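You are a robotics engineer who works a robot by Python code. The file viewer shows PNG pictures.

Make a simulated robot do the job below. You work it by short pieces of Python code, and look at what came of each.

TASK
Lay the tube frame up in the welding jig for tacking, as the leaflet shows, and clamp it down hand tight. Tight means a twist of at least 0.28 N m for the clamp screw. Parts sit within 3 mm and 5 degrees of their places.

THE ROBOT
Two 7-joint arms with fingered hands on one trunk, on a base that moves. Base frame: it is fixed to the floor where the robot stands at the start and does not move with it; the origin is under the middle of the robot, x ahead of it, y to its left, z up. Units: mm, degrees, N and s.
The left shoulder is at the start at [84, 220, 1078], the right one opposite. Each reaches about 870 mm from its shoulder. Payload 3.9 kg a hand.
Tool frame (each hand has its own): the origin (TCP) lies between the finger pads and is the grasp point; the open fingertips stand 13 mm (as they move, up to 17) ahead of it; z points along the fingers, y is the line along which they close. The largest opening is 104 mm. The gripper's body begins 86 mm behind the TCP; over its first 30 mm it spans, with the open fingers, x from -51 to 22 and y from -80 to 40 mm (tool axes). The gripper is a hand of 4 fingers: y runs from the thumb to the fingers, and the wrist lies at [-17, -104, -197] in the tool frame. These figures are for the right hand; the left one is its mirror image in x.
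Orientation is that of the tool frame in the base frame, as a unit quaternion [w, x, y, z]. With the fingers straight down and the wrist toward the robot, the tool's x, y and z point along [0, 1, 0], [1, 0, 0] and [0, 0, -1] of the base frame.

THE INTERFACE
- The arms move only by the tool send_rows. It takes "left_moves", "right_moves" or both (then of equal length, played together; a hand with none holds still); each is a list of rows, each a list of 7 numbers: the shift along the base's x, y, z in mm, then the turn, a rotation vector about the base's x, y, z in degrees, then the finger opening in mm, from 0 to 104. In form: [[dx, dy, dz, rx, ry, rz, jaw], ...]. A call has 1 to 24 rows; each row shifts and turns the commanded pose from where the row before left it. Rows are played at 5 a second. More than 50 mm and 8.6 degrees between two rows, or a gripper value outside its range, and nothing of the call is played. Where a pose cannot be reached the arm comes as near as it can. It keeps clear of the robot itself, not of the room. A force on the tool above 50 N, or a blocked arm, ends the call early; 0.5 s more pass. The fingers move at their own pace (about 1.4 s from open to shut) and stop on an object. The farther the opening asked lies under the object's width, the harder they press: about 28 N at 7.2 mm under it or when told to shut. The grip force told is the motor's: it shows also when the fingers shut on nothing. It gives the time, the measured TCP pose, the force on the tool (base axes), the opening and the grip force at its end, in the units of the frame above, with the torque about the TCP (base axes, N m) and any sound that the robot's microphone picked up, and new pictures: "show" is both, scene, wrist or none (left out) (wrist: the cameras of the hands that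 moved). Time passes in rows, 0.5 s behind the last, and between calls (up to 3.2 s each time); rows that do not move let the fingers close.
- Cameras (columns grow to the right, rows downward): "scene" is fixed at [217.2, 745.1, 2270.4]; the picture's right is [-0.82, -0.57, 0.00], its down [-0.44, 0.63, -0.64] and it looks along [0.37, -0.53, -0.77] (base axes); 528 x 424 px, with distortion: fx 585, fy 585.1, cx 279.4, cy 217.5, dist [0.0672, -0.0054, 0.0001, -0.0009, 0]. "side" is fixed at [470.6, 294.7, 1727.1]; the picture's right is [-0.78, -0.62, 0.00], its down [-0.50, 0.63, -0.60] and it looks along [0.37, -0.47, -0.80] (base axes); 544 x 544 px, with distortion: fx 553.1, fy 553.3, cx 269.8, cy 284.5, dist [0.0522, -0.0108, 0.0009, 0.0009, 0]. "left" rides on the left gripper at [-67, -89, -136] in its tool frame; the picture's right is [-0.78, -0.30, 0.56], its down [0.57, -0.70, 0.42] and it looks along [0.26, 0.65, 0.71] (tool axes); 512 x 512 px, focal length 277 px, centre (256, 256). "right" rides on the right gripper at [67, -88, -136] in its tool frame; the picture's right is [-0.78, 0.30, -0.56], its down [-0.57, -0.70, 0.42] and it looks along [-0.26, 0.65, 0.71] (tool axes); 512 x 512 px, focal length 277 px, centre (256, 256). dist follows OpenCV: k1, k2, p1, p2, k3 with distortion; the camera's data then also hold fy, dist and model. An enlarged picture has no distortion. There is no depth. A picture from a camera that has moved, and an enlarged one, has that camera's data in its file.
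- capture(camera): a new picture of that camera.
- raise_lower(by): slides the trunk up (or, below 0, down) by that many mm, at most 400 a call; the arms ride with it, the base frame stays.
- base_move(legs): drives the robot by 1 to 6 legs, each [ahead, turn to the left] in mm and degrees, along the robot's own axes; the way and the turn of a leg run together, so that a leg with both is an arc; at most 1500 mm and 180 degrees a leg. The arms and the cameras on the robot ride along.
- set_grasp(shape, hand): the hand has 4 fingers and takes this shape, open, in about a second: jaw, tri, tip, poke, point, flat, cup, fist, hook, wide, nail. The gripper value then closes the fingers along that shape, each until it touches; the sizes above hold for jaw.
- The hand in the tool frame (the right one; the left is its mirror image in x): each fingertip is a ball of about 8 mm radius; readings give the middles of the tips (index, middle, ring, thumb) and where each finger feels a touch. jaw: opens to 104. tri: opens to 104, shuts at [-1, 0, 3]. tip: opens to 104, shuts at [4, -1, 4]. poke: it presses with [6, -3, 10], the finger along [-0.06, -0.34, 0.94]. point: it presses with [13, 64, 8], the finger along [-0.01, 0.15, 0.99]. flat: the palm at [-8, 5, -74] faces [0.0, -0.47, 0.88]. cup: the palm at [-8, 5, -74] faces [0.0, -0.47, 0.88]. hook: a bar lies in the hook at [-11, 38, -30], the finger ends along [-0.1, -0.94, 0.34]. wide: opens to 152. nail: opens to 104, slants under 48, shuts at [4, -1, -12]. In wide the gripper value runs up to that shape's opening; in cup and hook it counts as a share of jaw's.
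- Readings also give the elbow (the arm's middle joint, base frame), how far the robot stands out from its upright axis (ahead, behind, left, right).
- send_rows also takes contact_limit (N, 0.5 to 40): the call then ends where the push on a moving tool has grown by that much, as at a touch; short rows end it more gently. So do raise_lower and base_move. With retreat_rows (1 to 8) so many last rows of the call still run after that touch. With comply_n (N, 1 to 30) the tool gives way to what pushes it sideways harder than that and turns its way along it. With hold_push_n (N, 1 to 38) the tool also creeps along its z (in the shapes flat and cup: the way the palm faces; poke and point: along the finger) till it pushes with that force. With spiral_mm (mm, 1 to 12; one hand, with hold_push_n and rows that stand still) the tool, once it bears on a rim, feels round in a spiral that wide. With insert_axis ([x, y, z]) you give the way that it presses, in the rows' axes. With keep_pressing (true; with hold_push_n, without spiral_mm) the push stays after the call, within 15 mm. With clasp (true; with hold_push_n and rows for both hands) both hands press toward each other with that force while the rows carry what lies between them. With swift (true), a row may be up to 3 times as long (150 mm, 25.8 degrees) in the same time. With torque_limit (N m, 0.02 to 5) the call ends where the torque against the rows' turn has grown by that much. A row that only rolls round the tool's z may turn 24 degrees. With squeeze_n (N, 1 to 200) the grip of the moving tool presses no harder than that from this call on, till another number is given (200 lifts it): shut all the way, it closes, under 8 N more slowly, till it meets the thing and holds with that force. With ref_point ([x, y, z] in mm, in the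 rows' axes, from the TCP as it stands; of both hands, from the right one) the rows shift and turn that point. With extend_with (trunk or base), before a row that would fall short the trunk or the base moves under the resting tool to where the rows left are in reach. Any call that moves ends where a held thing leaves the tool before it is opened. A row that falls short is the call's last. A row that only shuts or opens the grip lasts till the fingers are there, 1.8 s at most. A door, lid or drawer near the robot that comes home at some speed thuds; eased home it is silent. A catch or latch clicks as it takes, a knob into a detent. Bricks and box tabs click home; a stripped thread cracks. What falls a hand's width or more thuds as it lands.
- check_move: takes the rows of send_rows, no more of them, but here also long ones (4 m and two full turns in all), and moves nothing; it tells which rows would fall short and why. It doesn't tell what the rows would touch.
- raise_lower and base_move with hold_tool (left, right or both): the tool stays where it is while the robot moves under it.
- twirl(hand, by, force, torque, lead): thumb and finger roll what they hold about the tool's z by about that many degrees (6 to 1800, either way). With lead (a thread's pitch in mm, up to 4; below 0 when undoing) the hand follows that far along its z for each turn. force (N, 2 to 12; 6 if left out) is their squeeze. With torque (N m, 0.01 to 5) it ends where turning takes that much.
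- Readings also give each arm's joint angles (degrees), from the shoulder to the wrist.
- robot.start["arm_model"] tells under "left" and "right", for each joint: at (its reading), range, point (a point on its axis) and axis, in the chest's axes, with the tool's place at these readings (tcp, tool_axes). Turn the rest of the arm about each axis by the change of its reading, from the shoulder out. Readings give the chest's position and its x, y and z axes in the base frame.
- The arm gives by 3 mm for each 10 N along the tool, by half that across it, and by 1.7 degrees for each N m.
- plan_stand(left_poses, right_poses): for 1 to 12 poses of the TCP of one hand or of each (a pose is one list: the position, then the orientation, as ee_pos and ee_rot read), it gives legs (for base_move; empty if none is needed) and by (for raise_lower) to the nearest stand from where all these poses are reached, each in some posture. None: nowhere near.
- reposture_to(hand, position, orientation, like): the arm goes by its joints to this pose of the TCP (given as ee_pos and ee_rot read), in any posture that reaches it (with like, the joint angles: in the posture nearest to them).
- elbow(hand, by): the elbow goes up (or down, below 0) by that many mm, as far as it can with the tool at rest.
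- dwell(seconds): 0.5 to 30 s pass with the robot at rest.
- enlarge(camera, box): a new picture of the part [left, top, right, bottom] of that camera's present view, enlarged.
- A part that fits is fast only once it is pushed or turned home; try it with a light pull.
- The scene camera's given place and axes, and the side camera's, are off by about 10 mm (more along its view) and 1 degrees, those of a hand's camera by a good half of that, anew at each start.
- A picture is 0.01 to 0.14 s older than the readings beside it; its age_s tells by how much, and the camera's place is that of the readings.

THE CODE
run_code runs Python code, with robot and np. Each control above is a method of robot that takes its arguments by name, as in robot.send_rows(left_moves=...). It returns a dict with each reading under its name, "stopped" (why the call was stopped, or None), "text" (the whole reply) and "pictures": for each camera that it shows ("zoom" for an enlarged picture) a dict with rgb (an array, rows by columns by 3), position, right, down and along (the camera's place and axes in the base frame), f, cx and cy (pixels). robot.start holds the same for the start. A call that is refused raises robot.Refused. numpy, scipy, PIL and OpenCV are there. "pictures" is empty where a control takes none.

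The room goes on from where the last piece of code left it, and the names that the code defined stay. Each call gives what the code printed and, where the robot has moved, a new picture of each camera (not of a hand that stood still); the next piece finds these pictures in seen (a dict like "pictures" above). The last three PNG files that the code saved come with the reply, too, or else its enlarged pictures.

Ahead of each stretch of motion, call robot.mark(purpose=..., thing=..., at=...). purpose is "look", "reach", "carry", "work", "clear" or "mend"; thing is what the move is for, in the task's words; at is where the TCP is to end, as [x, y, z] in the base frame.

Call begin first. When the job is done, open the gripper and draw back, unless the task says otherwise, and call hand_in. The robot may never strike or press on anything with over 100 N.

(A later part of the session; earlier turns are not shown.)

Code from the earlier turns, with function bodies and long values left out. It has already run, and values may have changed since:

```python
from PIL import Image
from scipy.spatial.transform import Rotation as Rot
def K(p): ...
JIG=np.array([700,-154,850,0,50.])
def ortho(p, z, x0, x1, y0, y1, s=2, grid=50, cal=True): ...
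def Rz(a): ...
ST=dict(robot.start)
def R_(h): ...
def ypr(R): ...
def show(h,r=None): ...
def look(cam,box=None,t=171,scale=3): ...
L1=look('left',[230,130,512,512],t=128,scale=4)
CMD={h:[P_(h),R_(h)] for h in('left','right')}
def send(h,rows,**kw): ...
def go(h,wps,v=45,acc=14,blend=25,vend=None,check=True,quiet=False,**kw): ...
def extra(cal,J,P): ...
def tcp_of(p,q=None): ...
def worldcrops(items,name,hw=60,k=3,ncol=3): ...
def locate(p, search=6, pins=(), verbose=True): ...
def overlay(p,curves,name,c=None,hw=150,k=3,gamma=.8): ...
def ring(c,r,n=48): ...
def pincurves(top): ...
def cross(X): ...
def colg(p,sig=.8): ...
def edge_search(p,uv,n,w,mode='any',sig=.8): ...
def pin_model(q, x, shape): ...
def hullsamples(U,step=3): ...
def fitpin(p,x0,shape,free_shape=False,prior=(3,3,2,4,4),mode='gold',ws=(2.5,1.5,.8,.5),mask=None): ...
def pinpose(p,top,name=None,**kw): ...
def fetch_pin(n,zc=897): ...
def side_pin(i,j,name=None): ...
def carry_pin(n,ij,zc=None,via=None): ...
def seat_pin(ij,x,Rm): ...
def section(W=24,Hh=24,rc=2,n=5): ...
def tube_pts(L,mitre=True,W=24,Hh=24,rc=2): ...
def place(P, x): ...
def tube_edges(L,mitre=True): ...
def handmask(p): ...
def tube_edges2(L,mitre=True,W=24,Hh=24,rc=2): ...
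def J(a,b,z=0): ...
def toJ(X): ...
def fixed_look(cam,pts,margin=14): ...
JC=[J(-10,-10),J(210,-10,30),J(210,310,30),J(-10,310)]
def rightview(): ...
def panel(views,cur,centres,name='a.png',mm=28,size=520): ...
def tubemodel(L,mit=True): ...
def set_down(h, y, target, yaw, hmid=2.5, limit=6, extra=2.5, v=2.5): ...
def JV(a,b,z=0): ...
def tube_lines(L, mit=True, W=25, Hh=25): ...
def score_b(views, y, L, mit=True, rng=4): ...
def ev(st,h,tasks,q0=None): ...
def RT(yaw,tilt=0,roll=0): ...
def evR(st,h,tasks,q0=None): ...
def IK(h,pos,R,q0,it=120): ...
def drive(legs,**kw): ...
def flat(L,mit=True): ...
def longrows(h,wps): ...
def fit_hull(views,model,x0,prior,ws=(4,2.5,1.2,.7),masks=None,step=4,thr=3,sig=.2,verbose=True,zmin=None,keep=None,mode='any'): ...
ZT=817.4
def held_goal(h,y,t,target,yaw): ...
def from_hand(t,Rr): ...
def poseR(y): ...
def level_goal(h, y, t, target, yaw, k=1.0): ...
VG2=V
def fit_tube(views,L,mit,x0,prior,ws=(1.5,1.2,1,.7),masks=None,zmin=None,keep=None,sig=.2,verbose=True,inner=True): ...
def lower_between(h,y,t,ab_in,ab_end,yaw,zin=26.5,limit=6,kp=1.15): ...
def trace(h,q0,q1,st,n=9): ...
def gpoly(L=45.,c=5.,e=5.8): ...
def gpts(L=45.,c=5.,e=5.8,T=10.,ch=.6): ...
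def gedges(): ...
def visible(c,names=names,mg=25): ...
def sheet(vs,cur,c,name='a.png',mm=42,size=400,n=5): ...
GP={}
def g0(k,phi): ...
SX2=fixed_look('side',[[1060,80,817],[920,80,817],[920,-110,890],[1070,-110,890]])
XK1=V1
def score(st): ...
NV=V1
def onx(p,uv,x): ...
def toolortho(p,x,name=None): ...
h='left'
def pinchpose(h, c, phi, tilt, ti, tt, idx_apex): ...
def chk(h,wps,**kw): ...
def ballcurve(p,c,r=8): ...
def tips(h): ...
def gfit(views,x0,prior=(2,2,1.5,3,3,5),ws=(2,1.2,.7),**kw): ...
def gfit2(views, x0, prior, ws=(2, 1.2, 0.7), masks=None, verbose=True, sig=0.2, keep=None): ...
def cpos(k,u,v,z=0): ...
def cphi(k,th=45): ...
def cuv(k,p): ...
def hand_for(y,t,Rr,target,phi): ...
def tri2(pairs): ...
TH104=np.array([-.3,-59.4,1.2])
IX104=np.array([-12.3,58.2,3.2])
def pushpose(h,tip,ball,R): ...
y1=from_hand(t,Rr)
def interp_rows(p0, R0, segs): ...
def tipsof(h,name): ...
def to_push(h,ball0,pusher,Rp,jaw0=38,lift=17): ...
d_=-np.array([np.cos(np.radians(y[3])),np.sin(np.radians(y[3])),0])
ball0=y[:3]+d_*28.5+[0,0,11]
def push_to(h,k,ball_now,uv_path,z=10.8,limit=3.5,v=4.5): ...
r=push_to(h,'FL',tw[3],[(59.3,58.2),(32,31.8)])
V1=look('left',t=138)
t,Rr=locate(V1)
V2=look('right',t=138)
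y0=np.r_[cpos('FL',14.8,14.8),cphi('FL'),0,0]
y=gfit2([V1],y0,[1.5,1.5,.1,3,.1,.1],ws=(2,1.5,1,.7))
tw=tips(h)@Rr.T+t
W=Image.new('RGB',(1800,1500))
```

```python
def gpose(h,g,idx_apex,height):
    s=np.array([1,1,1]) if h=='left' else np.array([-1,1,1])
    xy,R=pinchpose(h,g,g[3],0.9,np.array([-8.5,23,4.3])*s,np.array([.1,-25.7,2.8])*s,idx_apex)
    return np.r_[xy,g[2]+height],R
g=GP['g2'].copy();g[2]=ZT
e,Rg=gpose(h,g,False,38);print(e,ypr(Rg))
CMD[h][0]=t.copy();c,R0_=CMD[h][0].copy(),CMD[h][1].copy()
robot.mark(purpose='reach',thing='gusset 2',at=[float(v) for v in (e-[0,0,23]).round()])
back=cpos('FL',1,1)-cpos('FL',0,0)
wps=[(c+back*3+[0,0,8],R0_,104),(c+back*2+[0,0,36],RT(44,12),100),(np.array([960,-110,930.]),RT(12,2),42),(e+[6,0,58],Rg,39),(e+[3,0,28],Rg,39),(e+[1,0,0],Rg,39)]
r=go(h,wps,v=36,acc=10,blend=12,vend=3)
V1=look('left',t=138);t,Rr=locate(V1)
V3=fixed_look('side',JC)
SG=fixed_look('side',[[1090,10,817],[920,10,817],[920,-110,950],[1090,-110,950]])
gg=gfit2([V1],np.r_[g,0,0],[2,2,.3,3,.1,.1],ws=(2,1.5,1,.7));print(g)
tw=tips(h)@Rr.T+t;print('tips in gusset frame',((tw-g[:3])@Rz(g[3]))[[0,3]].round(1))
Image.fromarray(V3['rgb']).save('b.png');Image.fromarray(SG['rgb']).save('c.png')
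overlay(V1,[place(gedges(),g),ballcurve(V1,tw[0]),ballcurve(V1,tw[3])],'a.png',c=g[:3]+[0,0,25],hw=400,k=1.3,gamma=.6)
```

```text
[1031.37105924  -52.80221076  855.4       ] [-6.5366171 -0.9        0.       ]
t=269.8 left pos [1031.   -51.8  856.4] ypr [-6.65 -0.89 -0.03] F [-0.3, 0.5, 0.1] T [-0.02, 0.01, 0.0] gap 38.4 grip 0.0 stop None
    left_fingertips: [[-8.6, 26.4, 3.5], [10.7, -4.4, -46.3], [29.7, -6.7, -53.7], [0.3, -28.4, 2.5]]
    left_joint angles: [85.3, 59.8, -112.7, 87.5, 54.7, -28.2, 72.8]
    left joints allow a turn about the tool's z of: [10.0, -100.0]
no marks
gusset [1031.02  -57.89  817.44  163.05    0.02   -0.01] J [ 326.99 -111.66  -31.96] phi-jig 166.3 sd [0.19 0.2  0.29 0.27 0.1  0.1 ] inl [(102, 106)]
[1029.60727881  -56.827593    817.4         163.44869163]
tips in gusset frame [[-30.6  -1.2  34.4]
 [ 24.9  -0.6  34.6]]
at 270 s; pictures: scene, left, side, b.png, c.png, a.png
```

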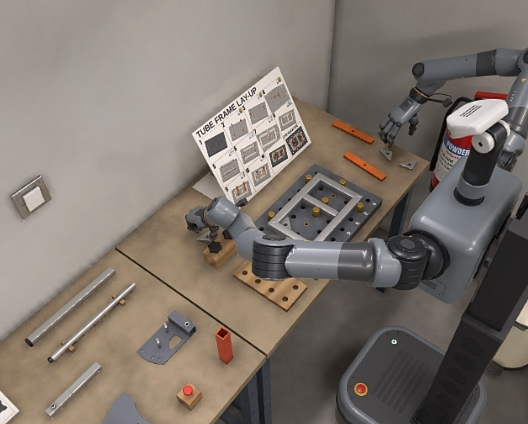

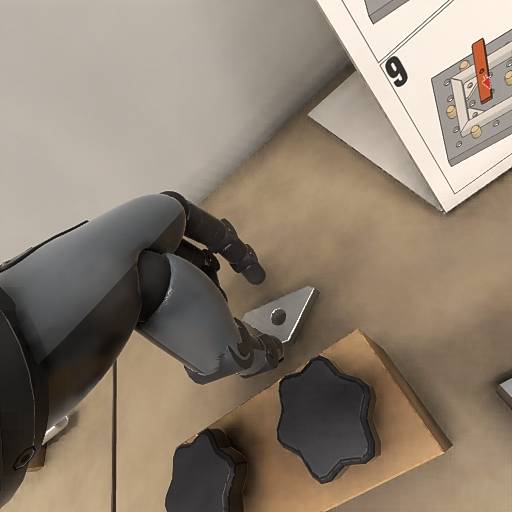

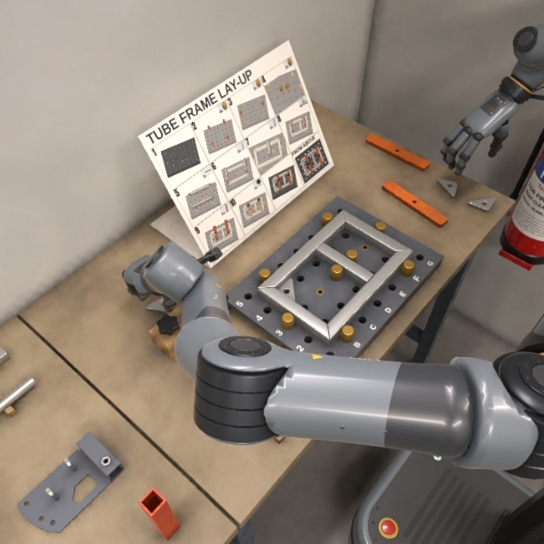

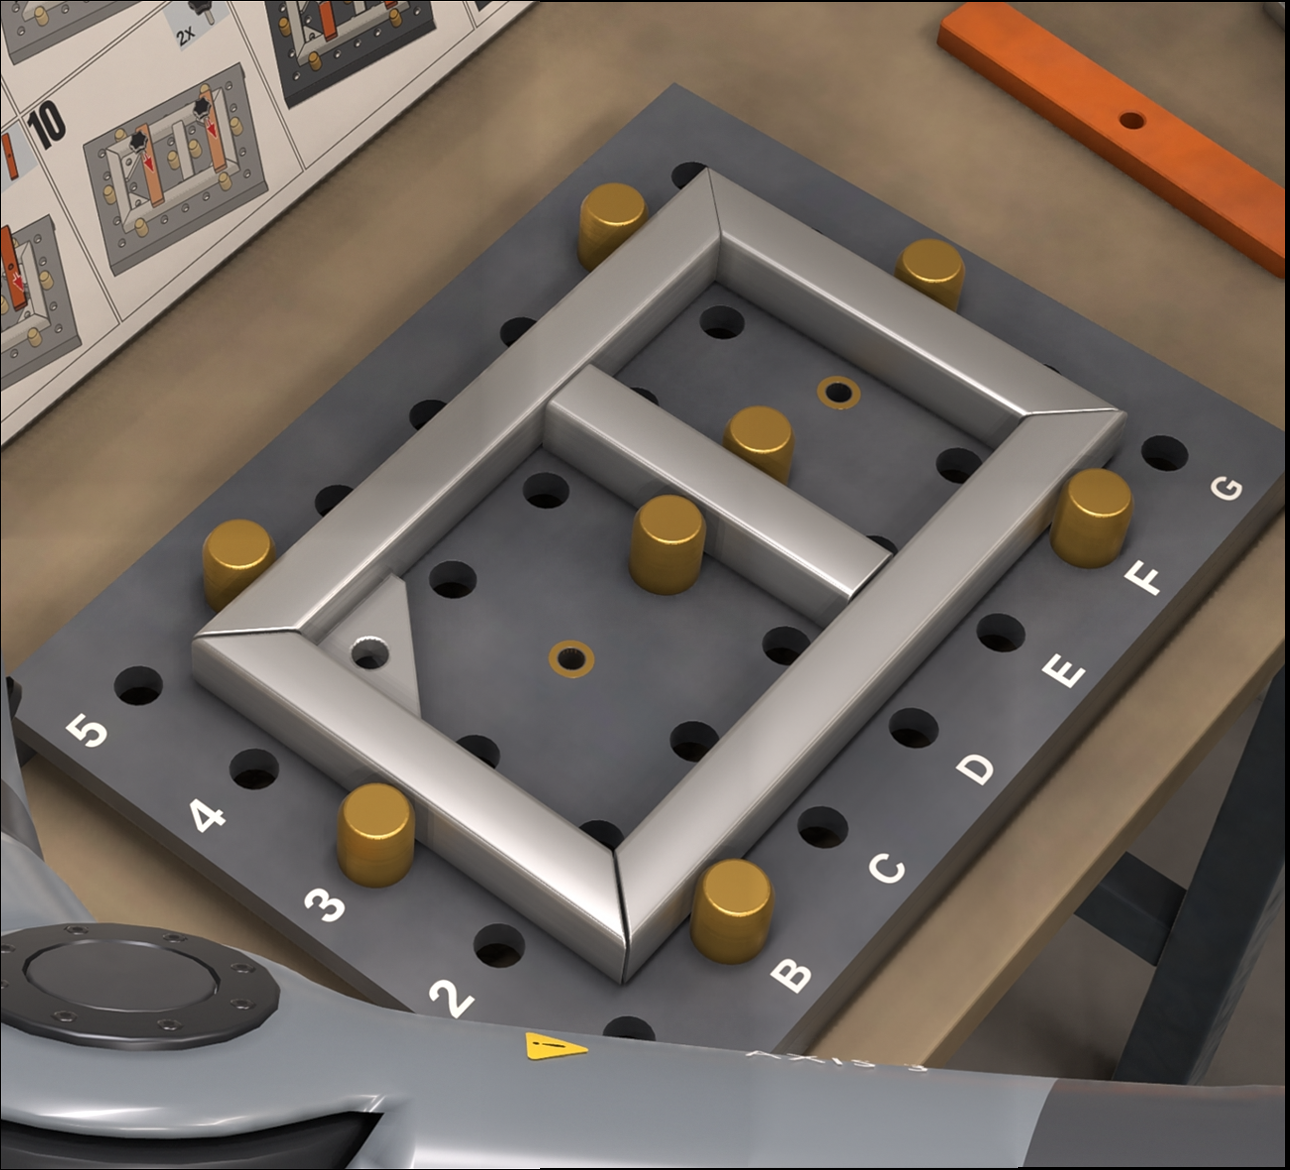

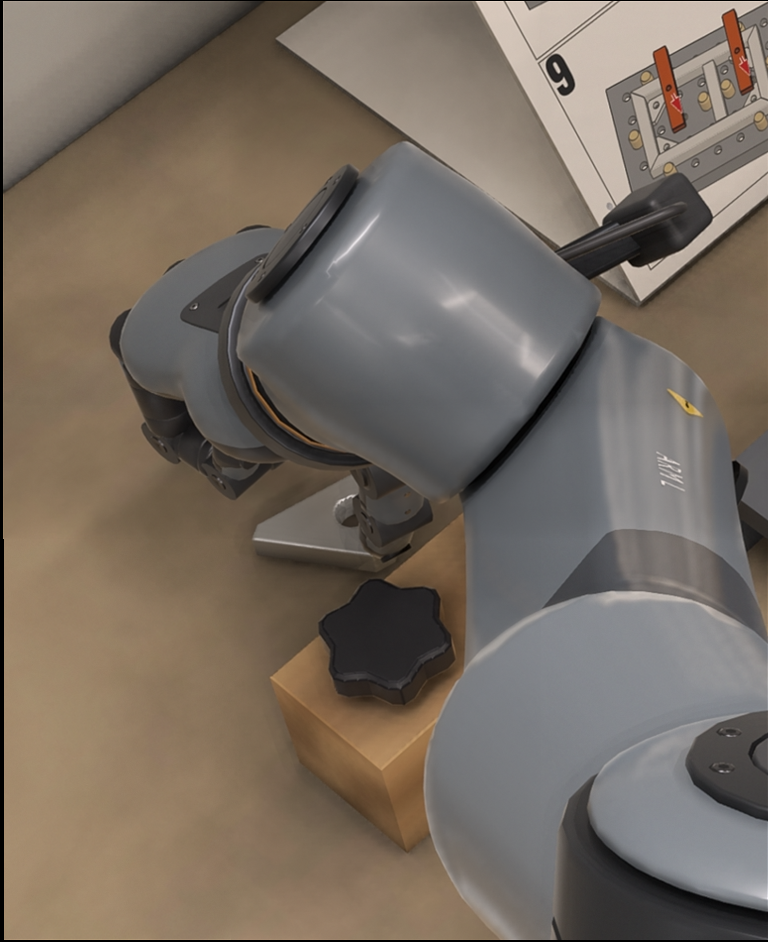

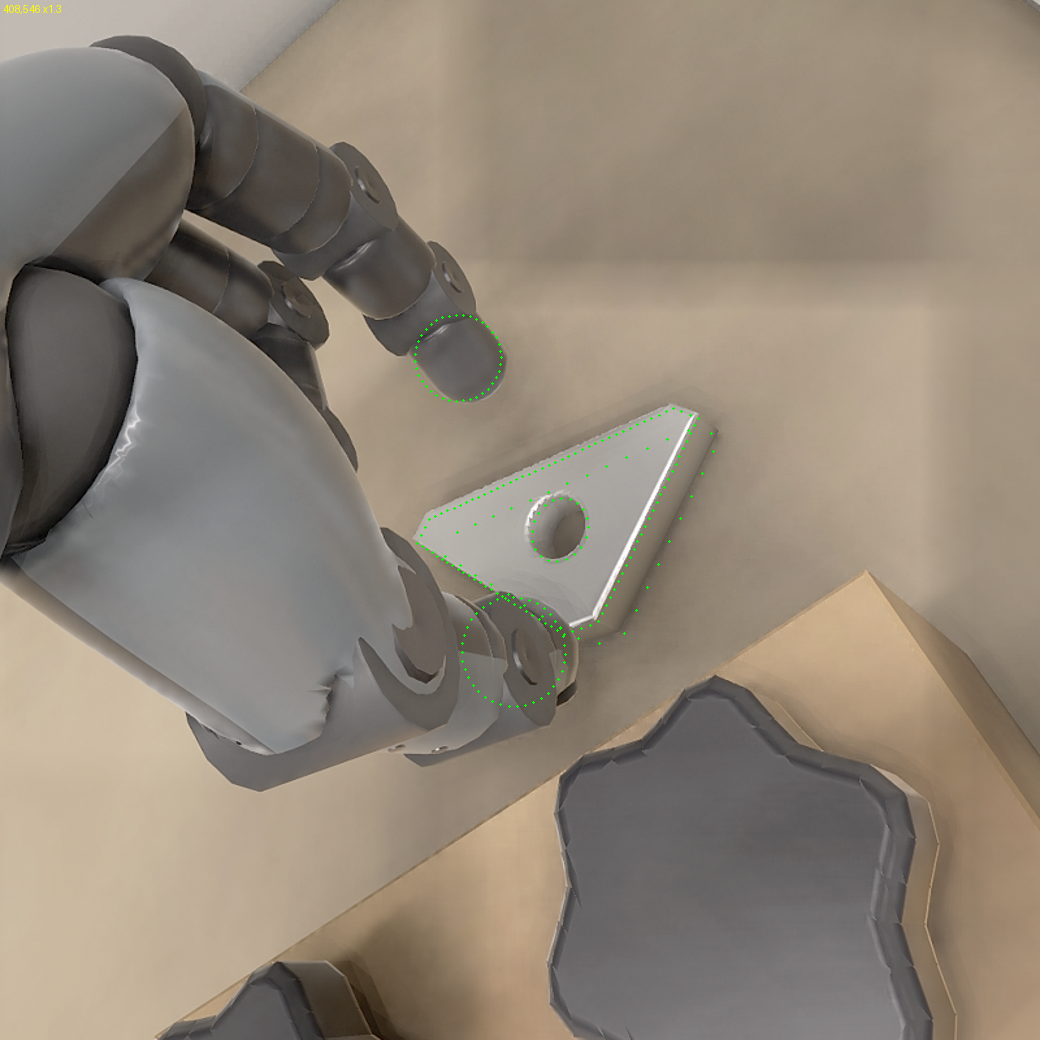

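```python
def pinch_down(h,g,t,idx_apex,fast=17.6):
    e,Rg=gpose(h,g,idx_apex,0);CMD[h][0]=t.copy()
    Rg=Rg@R_(h).T@CMD[h][1] if False else Rg
    go(h,[(e+[0,0,min(t[2]-e[2]-3,29)],Rg),(e+[0,0,fast],)],v=6,acc=2.5,vend=1.5,blend=2,quiet=True)
    return go(h,[(e+[0,0,12.8],Rg)],v=.8,acc=1,contact_limit=1.5)
gg[2]=ZT
r=pinch_down(h,gg[:4],t,False)
V1=look('left',t=138);t,Rr=locate(V1)
gg=gfit2([V1],np.r_[gg[:2],ZT,gg[3],0,0],[2,2,1,3,.1,.1],ws=(2,1.5,1,.7))
tw=tips(h)@Rr.T+t;print('tips in gusset frame',((tw-gg[:3])@Rz(gg[3]))[[0,3]].round(1),'tcp',t[2]-gg[2])
overlay(V1,[place(gedges(),gg),ballcurve(V1,tw[0]),ballcurve(V1,tw[3])],'a.png',c=g[:3]+[0,0,15],hw=300,k=1.7,gamma=.6)
```

```text
t=273.5 left pos [1028.9  -53.6  834. ] ypr [-7.13 -0.73 -0.04] F [-0.2, 0.8, -0.1] T [-0.02, -0.01, 0.0] gap 38.4 grip 0.1 stop stopped in row 7 (left hand): the force on the tool changed by as much as was asked; the commanded pose now lies on the row's line, as far along as the tool got
    left_fingertips: [[-8.6, 26.4, 3.5], [10.7, -4.4, -46.3], [29.7, -6.7, -53.7], [0.3, -28.4, 2.5]]
    left_touch: [-, -, -, [-4.2, -32.0, 12.5]]
    left_joint angles: [83.6, 58.1, -113.9, 85.5, 51.6, -26.1, 75.4]
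    left joints allow a turn about the tool's z of: [10.0, -100.0]
    stopped in row 7 (left hand): the force on the tool changed by as much as was asked; the commanded pose now lies on the row's line, as far along as the tool got
no marks
gusset [1030.77  -56.44  817.17  163.59    0.01   -0.01] J [ 326.65 -113.09  -32.22] phi-jig 166.9 sd [0.7  0.26 0.93 0.49 0.1  0.1 ] inl [(65, 67)]
tips in gusset frame [[-27.2  -0.3  13. ]
 [ 28.3  -0.4  13.2]] tcp 16.122771133186802
at 273 s; pictures: scene, left, side, a.png
```

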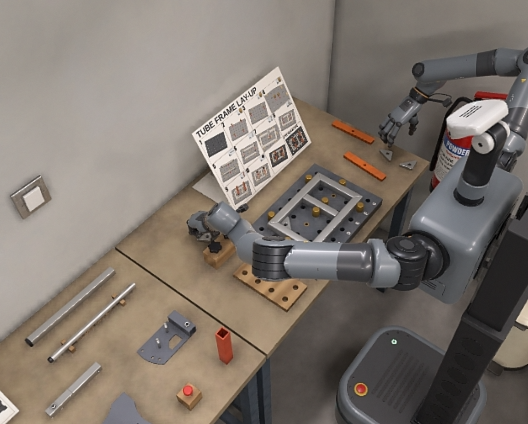

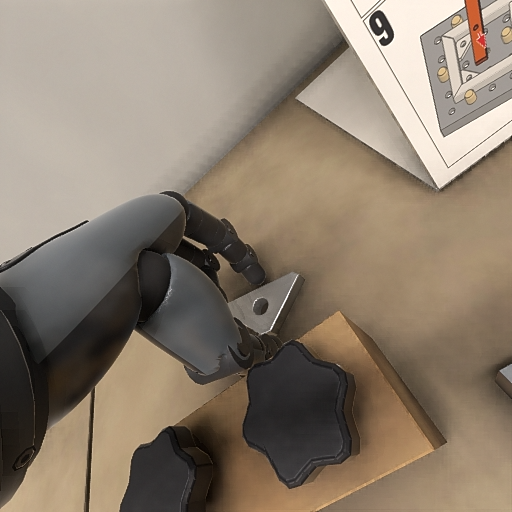

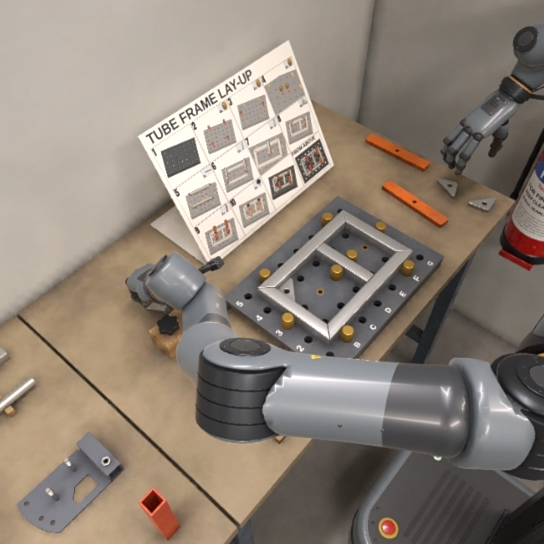

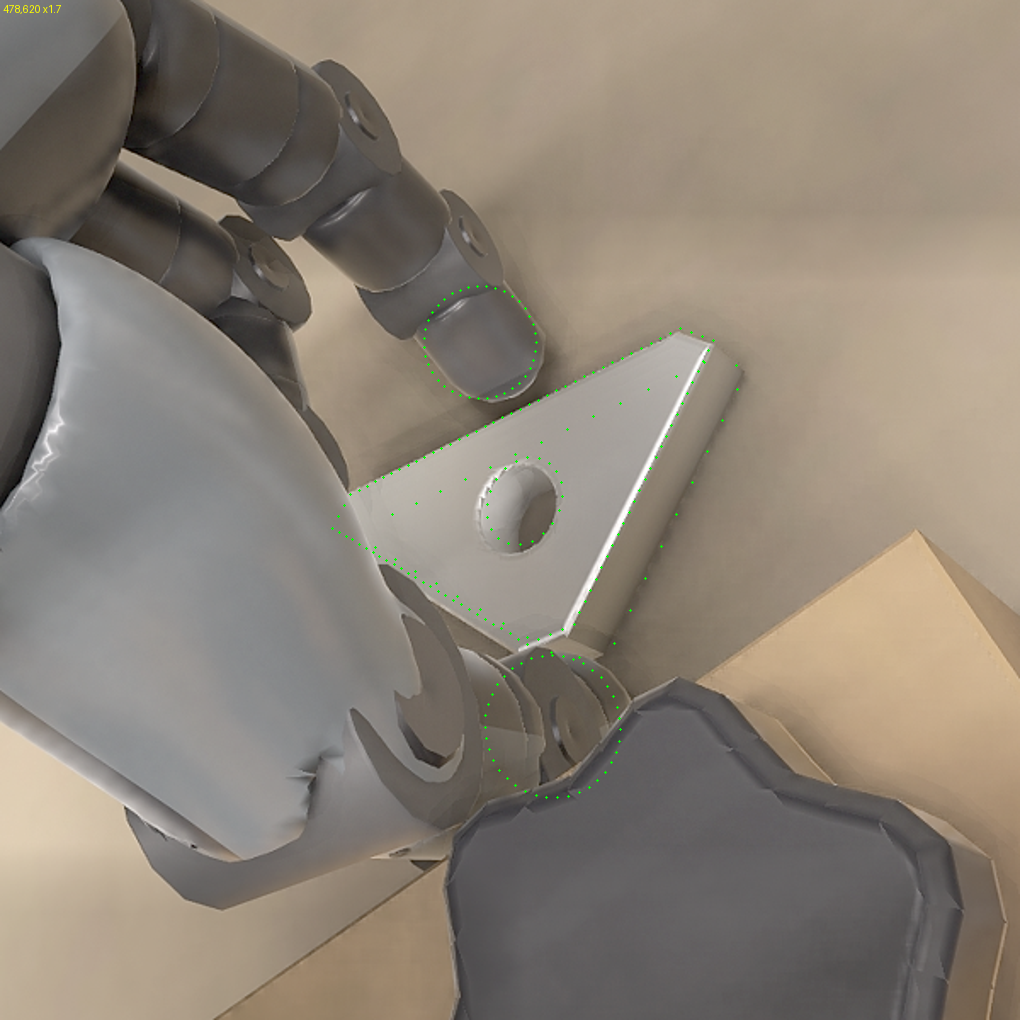

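```python
def pinch(h):
    r=send(h,[[0,0,0,0,0,0,0]],squeeze_n=6);show(h,r)
    tc=ST[h+'_touch'];tp=tips(h)
    print('contact below tip centre',[None if tc[i] is None else round(tc[i][2]-tp[i][2],1) for i in (0,3)])
    return r
r=pinch(h)
V1=look('left',t=138);t,Rr=locate(V1)
gg=gfit2([V1],np.r_[gg[:2],t[2]-15.1,gg[3],0,0],[2,2,.1,3,.1,.1],ws=(2,1.5,1,.7))
tw=tips(h)@Rr.T+t;print('tips in gusset frame',((tw-gg[:3])@Rz(gg[3]))[[0,3]].round(1),'tcp',t[2]-gg[2])
overlay(V1,[place(gedges(),gg),ballcurve(V1,tw[0]),ballcurve(V1,tw[3])],'a.png',c=g[:3]+[0,0,15],hw=300,k=1.7,gamma=.6)
```

```text
t=274.8 left pos [1028.8  -53.4  833.9] ypr [-7.13 -0.73 -0.04] F [-0.9, -0.3, -0.2] T [0.0, 0.06, 0.03] gap 30.1 grip 5.6 stop None
    left_mean force: [-0.04, 0.04, 0.51]
    left_fingertips: [[-8.5, 21.2, 3.4], [10.5, -3.5, -50.1], [30.4, -7.5, -58.1], [1.0, -24.0, 2.6]]
    left_touch: [[-8.0, 14.7, 4.3], -, -, [-0.7, -19.5, 4.3]]
    left_joint angles: [83.6, 58.1, -113.9, 85.5, 51.6, -26.1, 75.4]
    left joints allow a turn about the tool's z of: [10.0, -100.0]
contact below tip centre [np.float64(0.9), np.float64(1.7)]
no marks
gusset [1030.56  -56.04  817.96  161.85    0.01   -0.01] J [ 326.42 -113.47  -31.43] phi-jig 165.1 sd [0.22 0.26 0.1  0.52 0.1  0.1 ] inl [(64, 66)]
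tips in gusset frame [[-22.3  -0.2  12. ]
 [ 23.9  -0.9  12.2]] tcp 15.102560330435495
at 275 s; pictures: scene, left, side, a.png
```

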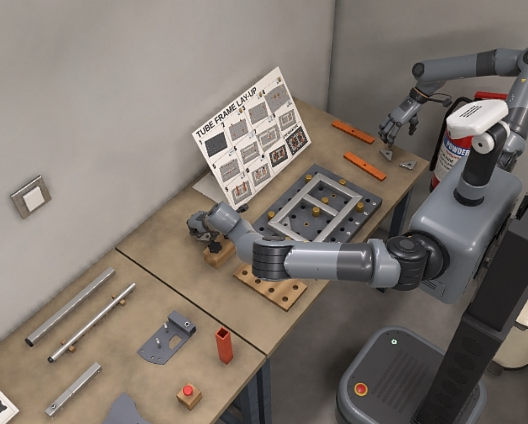

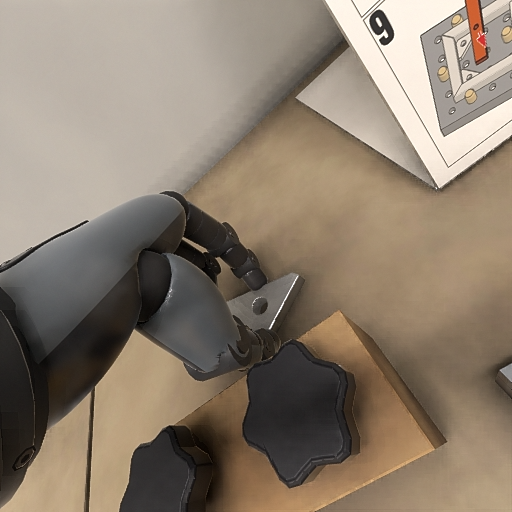

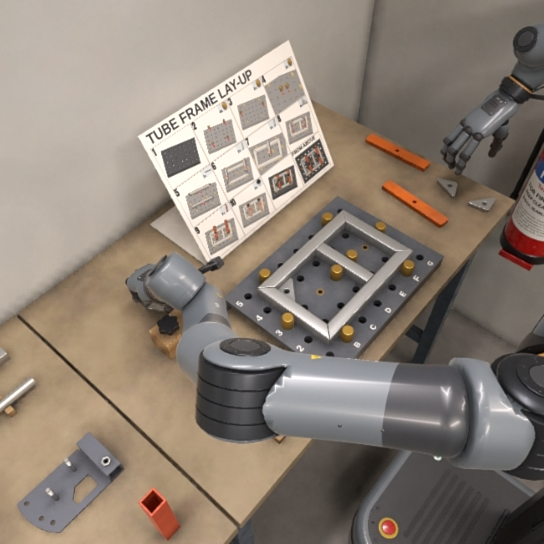

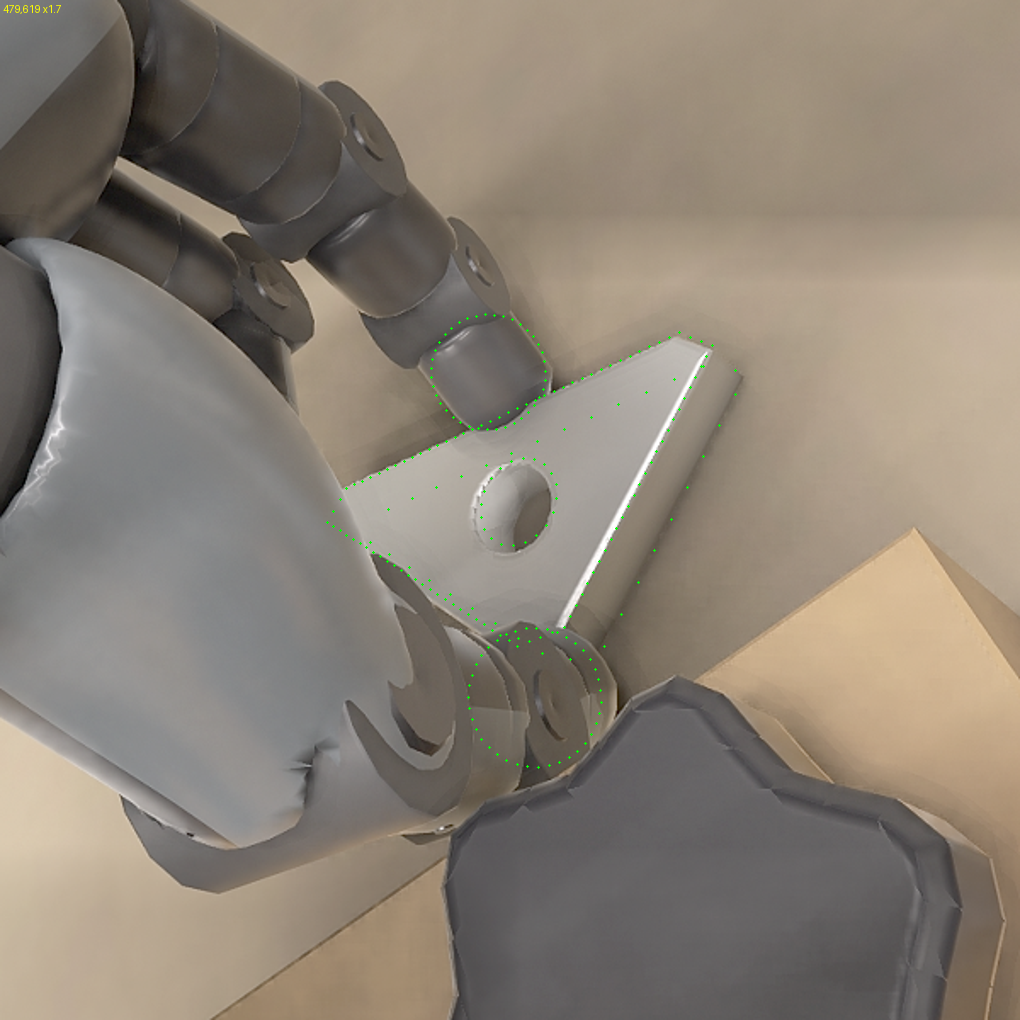

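```python
def lift_check(h,dxy=(0,0)):
    w0=tips(h)[0,1]-tips(h)[3,1]
    r=send(h,[[0,0,4,0,0,0,0],[dxy[0]*.4,dxy[1]*.4,7,0,0,0,0],[dxy[0]*.6,dxy[1]*.6,7,0,0,0,0]]);show(h,r)
    tc=ST[h+'_touch'];w=tips(h)[0,1]-tips(h)[3,1]
    ok=r['stopped'] is None and tc[0] is not None and tc[3] is not None and max(tc[0][2],tc[3][2])<6.6 and w>w0-2.2
    print('holds',ok,w0,w);return ok
y=gg.copy();tube_t=Rr.T@(y[:3]-t);tube_R=Rr.T@poseR(y);CMD[h][0]=t.copy()
e,Rg=hand_for(y,t,CMD[h][1],cpos('NL',41.5,41.5,31),cphi('NL'));print(e,ypr(Rg),toJ(e))
robot.mark(purpose='carry',thing='gusset 2',at=[float(v) for v in (e-[0,0,31]).round()])
if lift_check(h,(2,0)):
    c=CMD[h][0].copy();R0_=CMD[h][1].copy()
    wps=[(c+[2,0,45],R0_),(c+[-25,-12,76],),(np.array([900,-130,925.]),RT(-20,.9)),(e+[22,8,16],Rg),(e,Rg)]
    r=go(h,wps,v=34,acc=9,blend=15)
    V1=look('left',t=138);t,Rr=locate(V1)
    y0=from_hand(t,Rr)
    V2=look('right',t=138);locate(V2)
    V3=fixed_look('side',JC)
    y=gfit2([V1,V2],y0,[1,1,1,2,3,5],ws=(1.5,1,.7));print(cuv('NL',y),y[3]-cphi('NL'))
    panel([V1,V2,V3],[place(gedges(),y)],[y[:3]+[0,0,5]],mm=70,size=640)
```

```text
[ 775.01971445 -230.76370227  895.4935026 ] [-37.27497136  -0.73260168  -0.03549842] [81.33116261 75.62557475 46.10256033]
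t=275.9 left pos [1030.9  -52.   852.2] ypr [-7.13 -0.73 -0.04] F [-0.7, -0.3, -0.5] T [-0.01, 0.03, -0.03] gap 27.9 grip 6.9 stop None
    left_fingertips: [[-8.5, 21.2, 3.4], [11.1, -2.3, -58.2], [30.4, -4.5, -63.5], [-0.3, -23.9, 2.3]]
    left_touch: [[-8.7, 15.4, 3.7], -, -, [-0.7, -17.4, 2.7]]
    left_joint angles: [85.9, 59.3, -114.0, 86.9, 55.0, -27.1, 72.8]
    left joints allow a turn about the tool's z of: [10.0, -100.0]
holds True 45.2 45.099999999999994
t=279.2 left pos [ 772.6 -232.2  895.5] ypr [-37.28  -0.92   0.05] F [0.4, 0.5, -1.2] T [-0.03, -0.01, 0.03] gap 28.1 grip 6.2 stop None
    left_fingertips: [[-8.5, 21.2, 3.4], [11.1, -2.3, -58.2], [30.4, -4.5, -63.5], [-0.3, -23.9, 2.3]]
    left_touch: [[-8.0, 15.5, 3.9], -, -, [-1.1, -16.7, 3.8]]
    left_joint angles: [89.0, 68.8, -112.5, 136.2, 26.9, -42.5, 83.7]
    left joints allow a turn about the tool's z of: [40.0, -110.0]
located: n 6 rms px 0.12 own [-0.05 -0.03 -0.02  1.11 -1.36 -0.61] sd [0.25 0.15 0.09] tcp [ 775.21 -233.    895.21] ypr [-37.26  -0.93   0.19] tcp-cmd [ 0.19 -2.24 -0.28]
located: n 7 rms px 0.09 own [-0.02 -0.01 -0.11  0.11  2.12 -0.97] sd [0.43 0.34 0.41] tcp [ 703.68 -695.61  924.64] ypr [63.92 -0.13 -0.07] tcp-cmd [-0.02  0.02 -0.67]
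gusset [ 771.66 -236.48  879.85  132.05    0.35   -0.41] J [78.31 81.53 30.46] phi-jig 135.3 sd [0.17 0.22 0.1  0.33 0.41 0.26] inl [(58, 60), (120, 126)]
[41.50890155 44.07848172 30.46025035] 0.34031998095991867
at 279 s; pictures: scene, left, side, a.png
```

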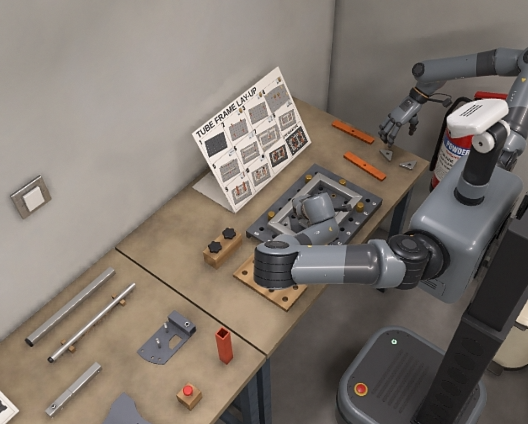

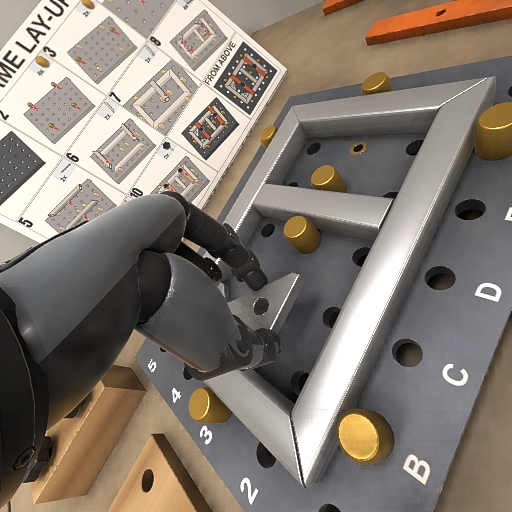

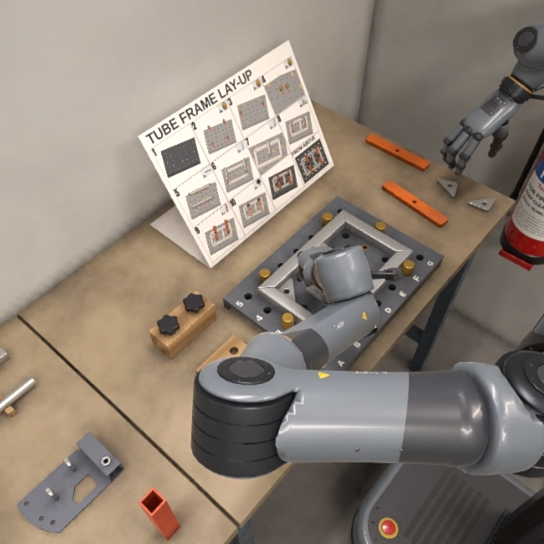

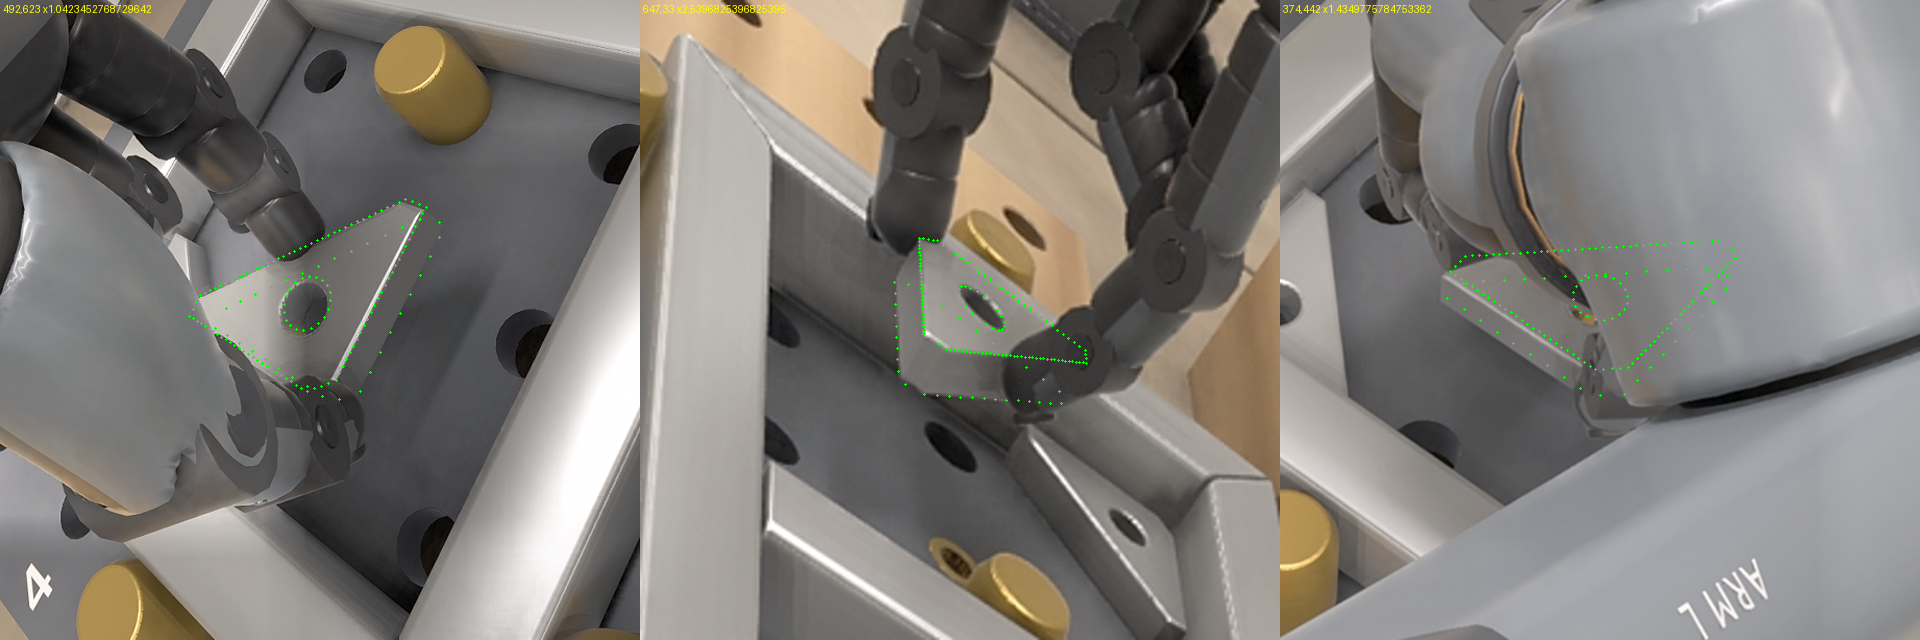

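```python
def gdown(h,k,y,t,uv,th=45):
    CMD[h][0]=t.copy()
    e,Rg=hand_for(y,t,CMD[h][1],cpos(k,*uv,0),cphi(k,th))
    go(h,[(e+[0,0,min(27,t[2]-e[2]-2)],Rg),(e+[0,0,1.5],)],v=7,acc=3,vend=1.5,blend=2,quiet=True)
    return go(h,[(e-[0,0,1.8],Rg)],v=.9,acc=1,contact_limit=1.5)
tube_t=Rr.T@(y[:3]-t);tube_R=Rr.T@poseR(y)
r=gdown(h,'NL',y,t,(41,41))
V1=look('left',t=138);t,Rr=locate(V1)
y1=from_hand(t,Rr);print(cuv('NL',y1),cuv('NL',t))
assert abs(cuv('NL',y1)[2])<1.3
CMD[h]=[t.copy(),Rr.copy()]
r=send(h,[[0,0,0,0,0,0,38]]);show(h,r)
y=np.r_[y1[:2],JIG[2],y1[3],0,0]
d_=-np.array([np.cos(np.radians(y[3])),np.sin(np.radians(y[3])),0])
ball0=y[:3]+d_*28.5+[0,0,11]
Rp=RT(-42.5,-14)
robot.mark(purpose='work',thing='gusset 2',at=[float(v) for v in pushpose(h,IX104,cpos('NL',31.6,31.6,10.5),Rp).round()])
r=to_push(h,ball0,'index',Rp)
V1=look('left',t=138);t,Rr=locate(V1)
V2=look('right',t=138);locate(V2)
y=gfit2([V1,V2],y,[1,1,.1,2,.1,.1],ws=(1.5,1,.7))
tw=tips(h)@Rr.T+t;print('gusset',cuv('NL',y).round(1),y[3]-cphi('NL'),'thumb',cuv('NL',tw[3]).round(1),'index',cuv('NL',tw[0]).round(1))
panel([V1,V2],[place(gedges(),y),ballcurve(V1,tw[0])],[y[:3]+[0,0,5]],mm=80,size=800)
```

```text
t=282.2 left pos [ 773.5 -229.2  866.7] ypr [-37.28  -0.92   0.05] F [-1.0, 0.3, -0.5] T [0.02, -0.01, -0.02] gap 28.1 grip 5.7 stop stopped in row 4 (left hand): the force on the tool changed by as much as was asked; the commanded pose now lies on the row's line, as far along as the tool got
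    left_fingertips: [[-8.5, 21.2, 3.4], [11.1, -2.3, -58.2], [30.4, -4.5, -63.5], [-0.3, -23.9, 2.3]]
    left_touch: [[-7.8, 14.9, 4.2], -, -, [-1.4, -17.1, 3.8]]
    left_joint angles: [83.5, 66.9, -112.3, 133.2, 21.1, -42.0, 85.3]
    left joints allow a turn about the tool's z of: [50.0, -110.0]
    stopped in row 4 (left hand): the force on the tool changed by as much as was asked; the commanded pose now lies on the row's line, as far along as the tool got
located: n 6 rms px 0.15 own [-0.09  0.03 -0.06 -0.35  1.27 -0.26] sd [0.2  0.12 0.07] tcp [ 775.14 -230.19  865.06] ypr [-37.23  -0.94   0.19] tcp-cmd [ 1.64 -0.99 -1.64]
[41.28284505 41.27926072  0.30855778] [44.62178115 37.59644313 15.66863585]
t=283.5 left pos [ 772.  -227.3  865.5] ypr [-37.28  -0.92   0.05] F [0.1, 0.5, 0.0] T [0.0, 0.04, 0.0] gap 38.2 grip 0.0 stop None
    left_mean force: [-0.03, -0.11, -0.17]
    left_fingertips: [[-8.3, 26.7, 4.6], [10.9, -2.5, -51.0], [30.4, -7.4, -57.3], [-1.0, -28.2, 3.4]]
    left_joint angles: [83.4, 67.0, -112.4, 133.2, 20.9, -42.0, 85.3]
    left joints allow a turn about the tool's z of: [50.0, -110.0]
t=286.6 left pos [ 755.5 -206.8  878.8] ypr [-42.72  14.09  -0.1 ] F [0.3, 0.1, 0.4] T [0.01, -0.03, -0.01] gap 97.8 grip 0.1 stop None
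    left_fingertips: [[-12.6, 57.2, 2.9], [10.9, -2.8, -46.5], [30.4, -7.1, -54.6], [-0.4, -61.0, 0.9]]
    left_joint angles: [100.1, 64.9, -118.4, 133.8, 55.8, -39.6, 64.1]
    left joints allow a turn about the tool's z of: [20.0, -120.0]
located: n 13 rms px 0.18 own [-0.04 -0.04 -0.03 -0.85  0.5  -0.95] sd [0.15 0.12 0.05] tcp [ 758.01 -207.77  877.62] ypr [-42.66  14.04  -0.08] tcp-cmd [0.07 0.37 0.05]
located: n 7 rms px 0.11 own [-0.02 -0.02 -0.12  0.15  2.01 -1.02] sd [0.43 0.34 0.41] tcp [ 703.68 -695.55  924.96] ypr [63.93 -0.12 -0.08] tcp-cmd [-0.01  0.08 -0.35]
gusset [ 770.73 -232.89  849.41  132.93   -0.02   -0.05] J [77.17 78.    0.02] phi-jig 136.2 sd [0.1  0.17 0.07 0.25 0.1  0.09] inl [(60, 61), (102, 147)]
gusset [40.4 40.5  0. ] 1.2162105117315036 thumb [-19.9 -21.2  42.2] index [60.6 60.7 11.6]
at 292 s; pictures: scene, left, side, a.png
```

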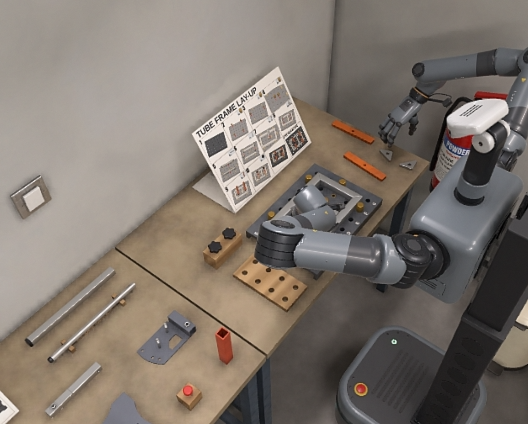

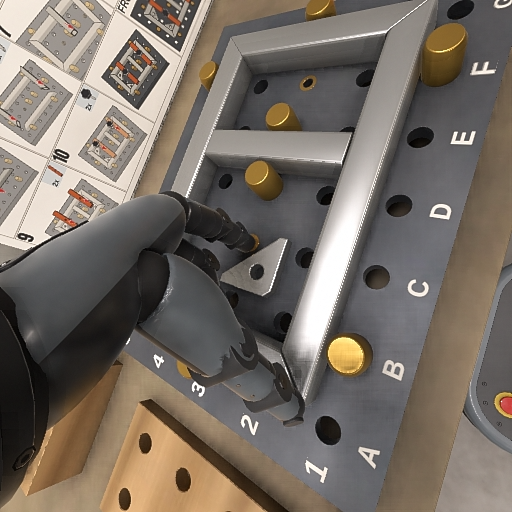

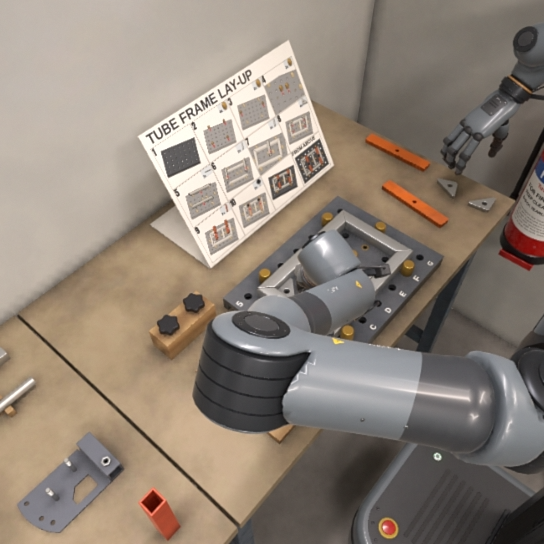

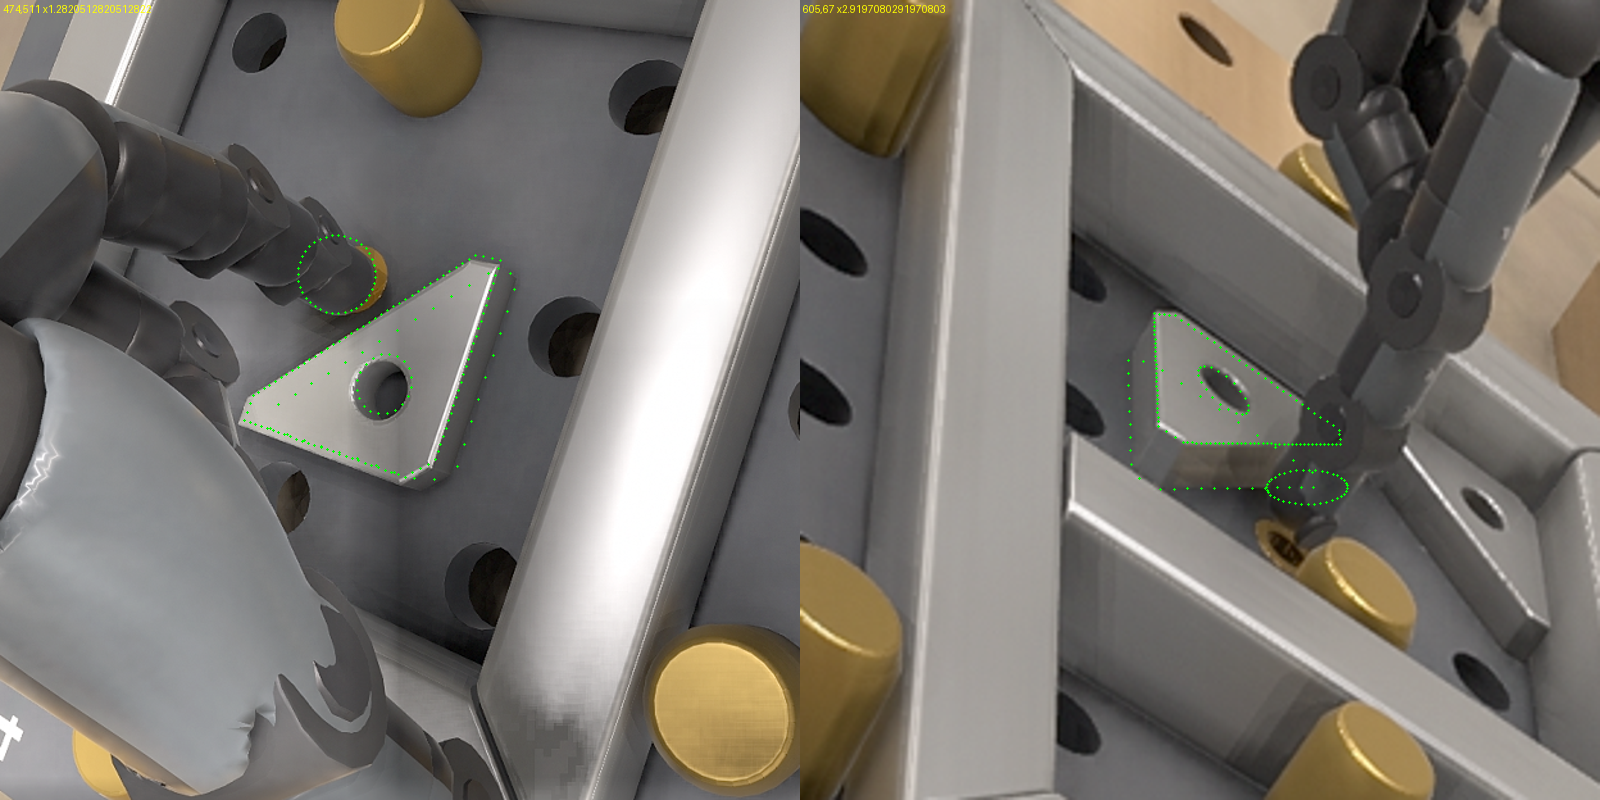

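```python
CMD[h][0]=t.copy()
r=push_to(h,'NL',tw[0],[(57.8,57.8),(32.2,31.9)],z=11)
V1=look('left',t=138);t,Rr=locate(V1)
V2=look('right',t=138);locate(V2)
y0=np.r_[cpos('NL',14.8,14.8),cphi('NL'),0,0]
y=gfit2([V1],y0,[1.5,1.5,.1,3,.1,.1],ws=(2,1.5,1,.7))
tw=tips(h)@Rr.T+t;print('gusset',cuv('NL',y).round(1),y[3]-cphi('NL'),'index',cuv('NL',tw[0]).round(1))
panel([V1,V2],[place(gedges(),y),ballcurve(V1,tw[0])],[y[:3]+[0,0,5]],mm=55,size=900)
```

```text
t=297.3 left pos [ 727.7 -176.8  877.3] ypr [-42.63  14.13  -0.2 ] F [-0.2, -0.1, 0.6] T [-0.02, -0.02, 0.03] gap 98.5 grip 0.2 stop None
    left_fingertips: [[-12.6, 57.2, 2.9], [10.9, -2.8, -46.5], [30.4, -7.1, -54.6], [-0.4, -61.0, 0.9]]
    left_touch: [[-11.4, 50.5, 4.0], -, -, -]
    left_joint angles: [98.5, 72.8, -120.9, 140.5, 50.1, -40.6, 63.7]
    left joints allow a turn about the tool's z of: [20.0, -110.0]
located: n 12 rms px 0.13 own [-0.06 -0.02  0.04  0.71 -1.31 -0.6 ] sd [0.15 0.13 0.06] tcp [ 730.21 -177.69  876.28] ypr [-42.65  13.98  -0.1 ] tcp-cmd [-1.11 -0.29 -0.79]
located: n 7 rms px 0.1 own [-0.03 -0.02 -0.11  0.16  2.05 -1.  ] sd [0.43 0.34 0.41] tcp [ 703.71 -695.57  924.93] ypr [63.93 -0.13 -0.08] tcp-cmd [ 0.01  0.06 -0.37]
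gusset [ 746.12 -207.61  849.39  129.81    0.     -0.  ] J [51.15 54.16  0.  ] phi-jig 133.1 sd [0.15 0.22 0.1  0.49 0.1  0.1 ] inl [(60, 61)]
gusset [14.4 16.7  0. ] -1.8990188824475354 index [31.1 32.3 10.3]
at 297 s; pictures: scene, left, side, a.png
```

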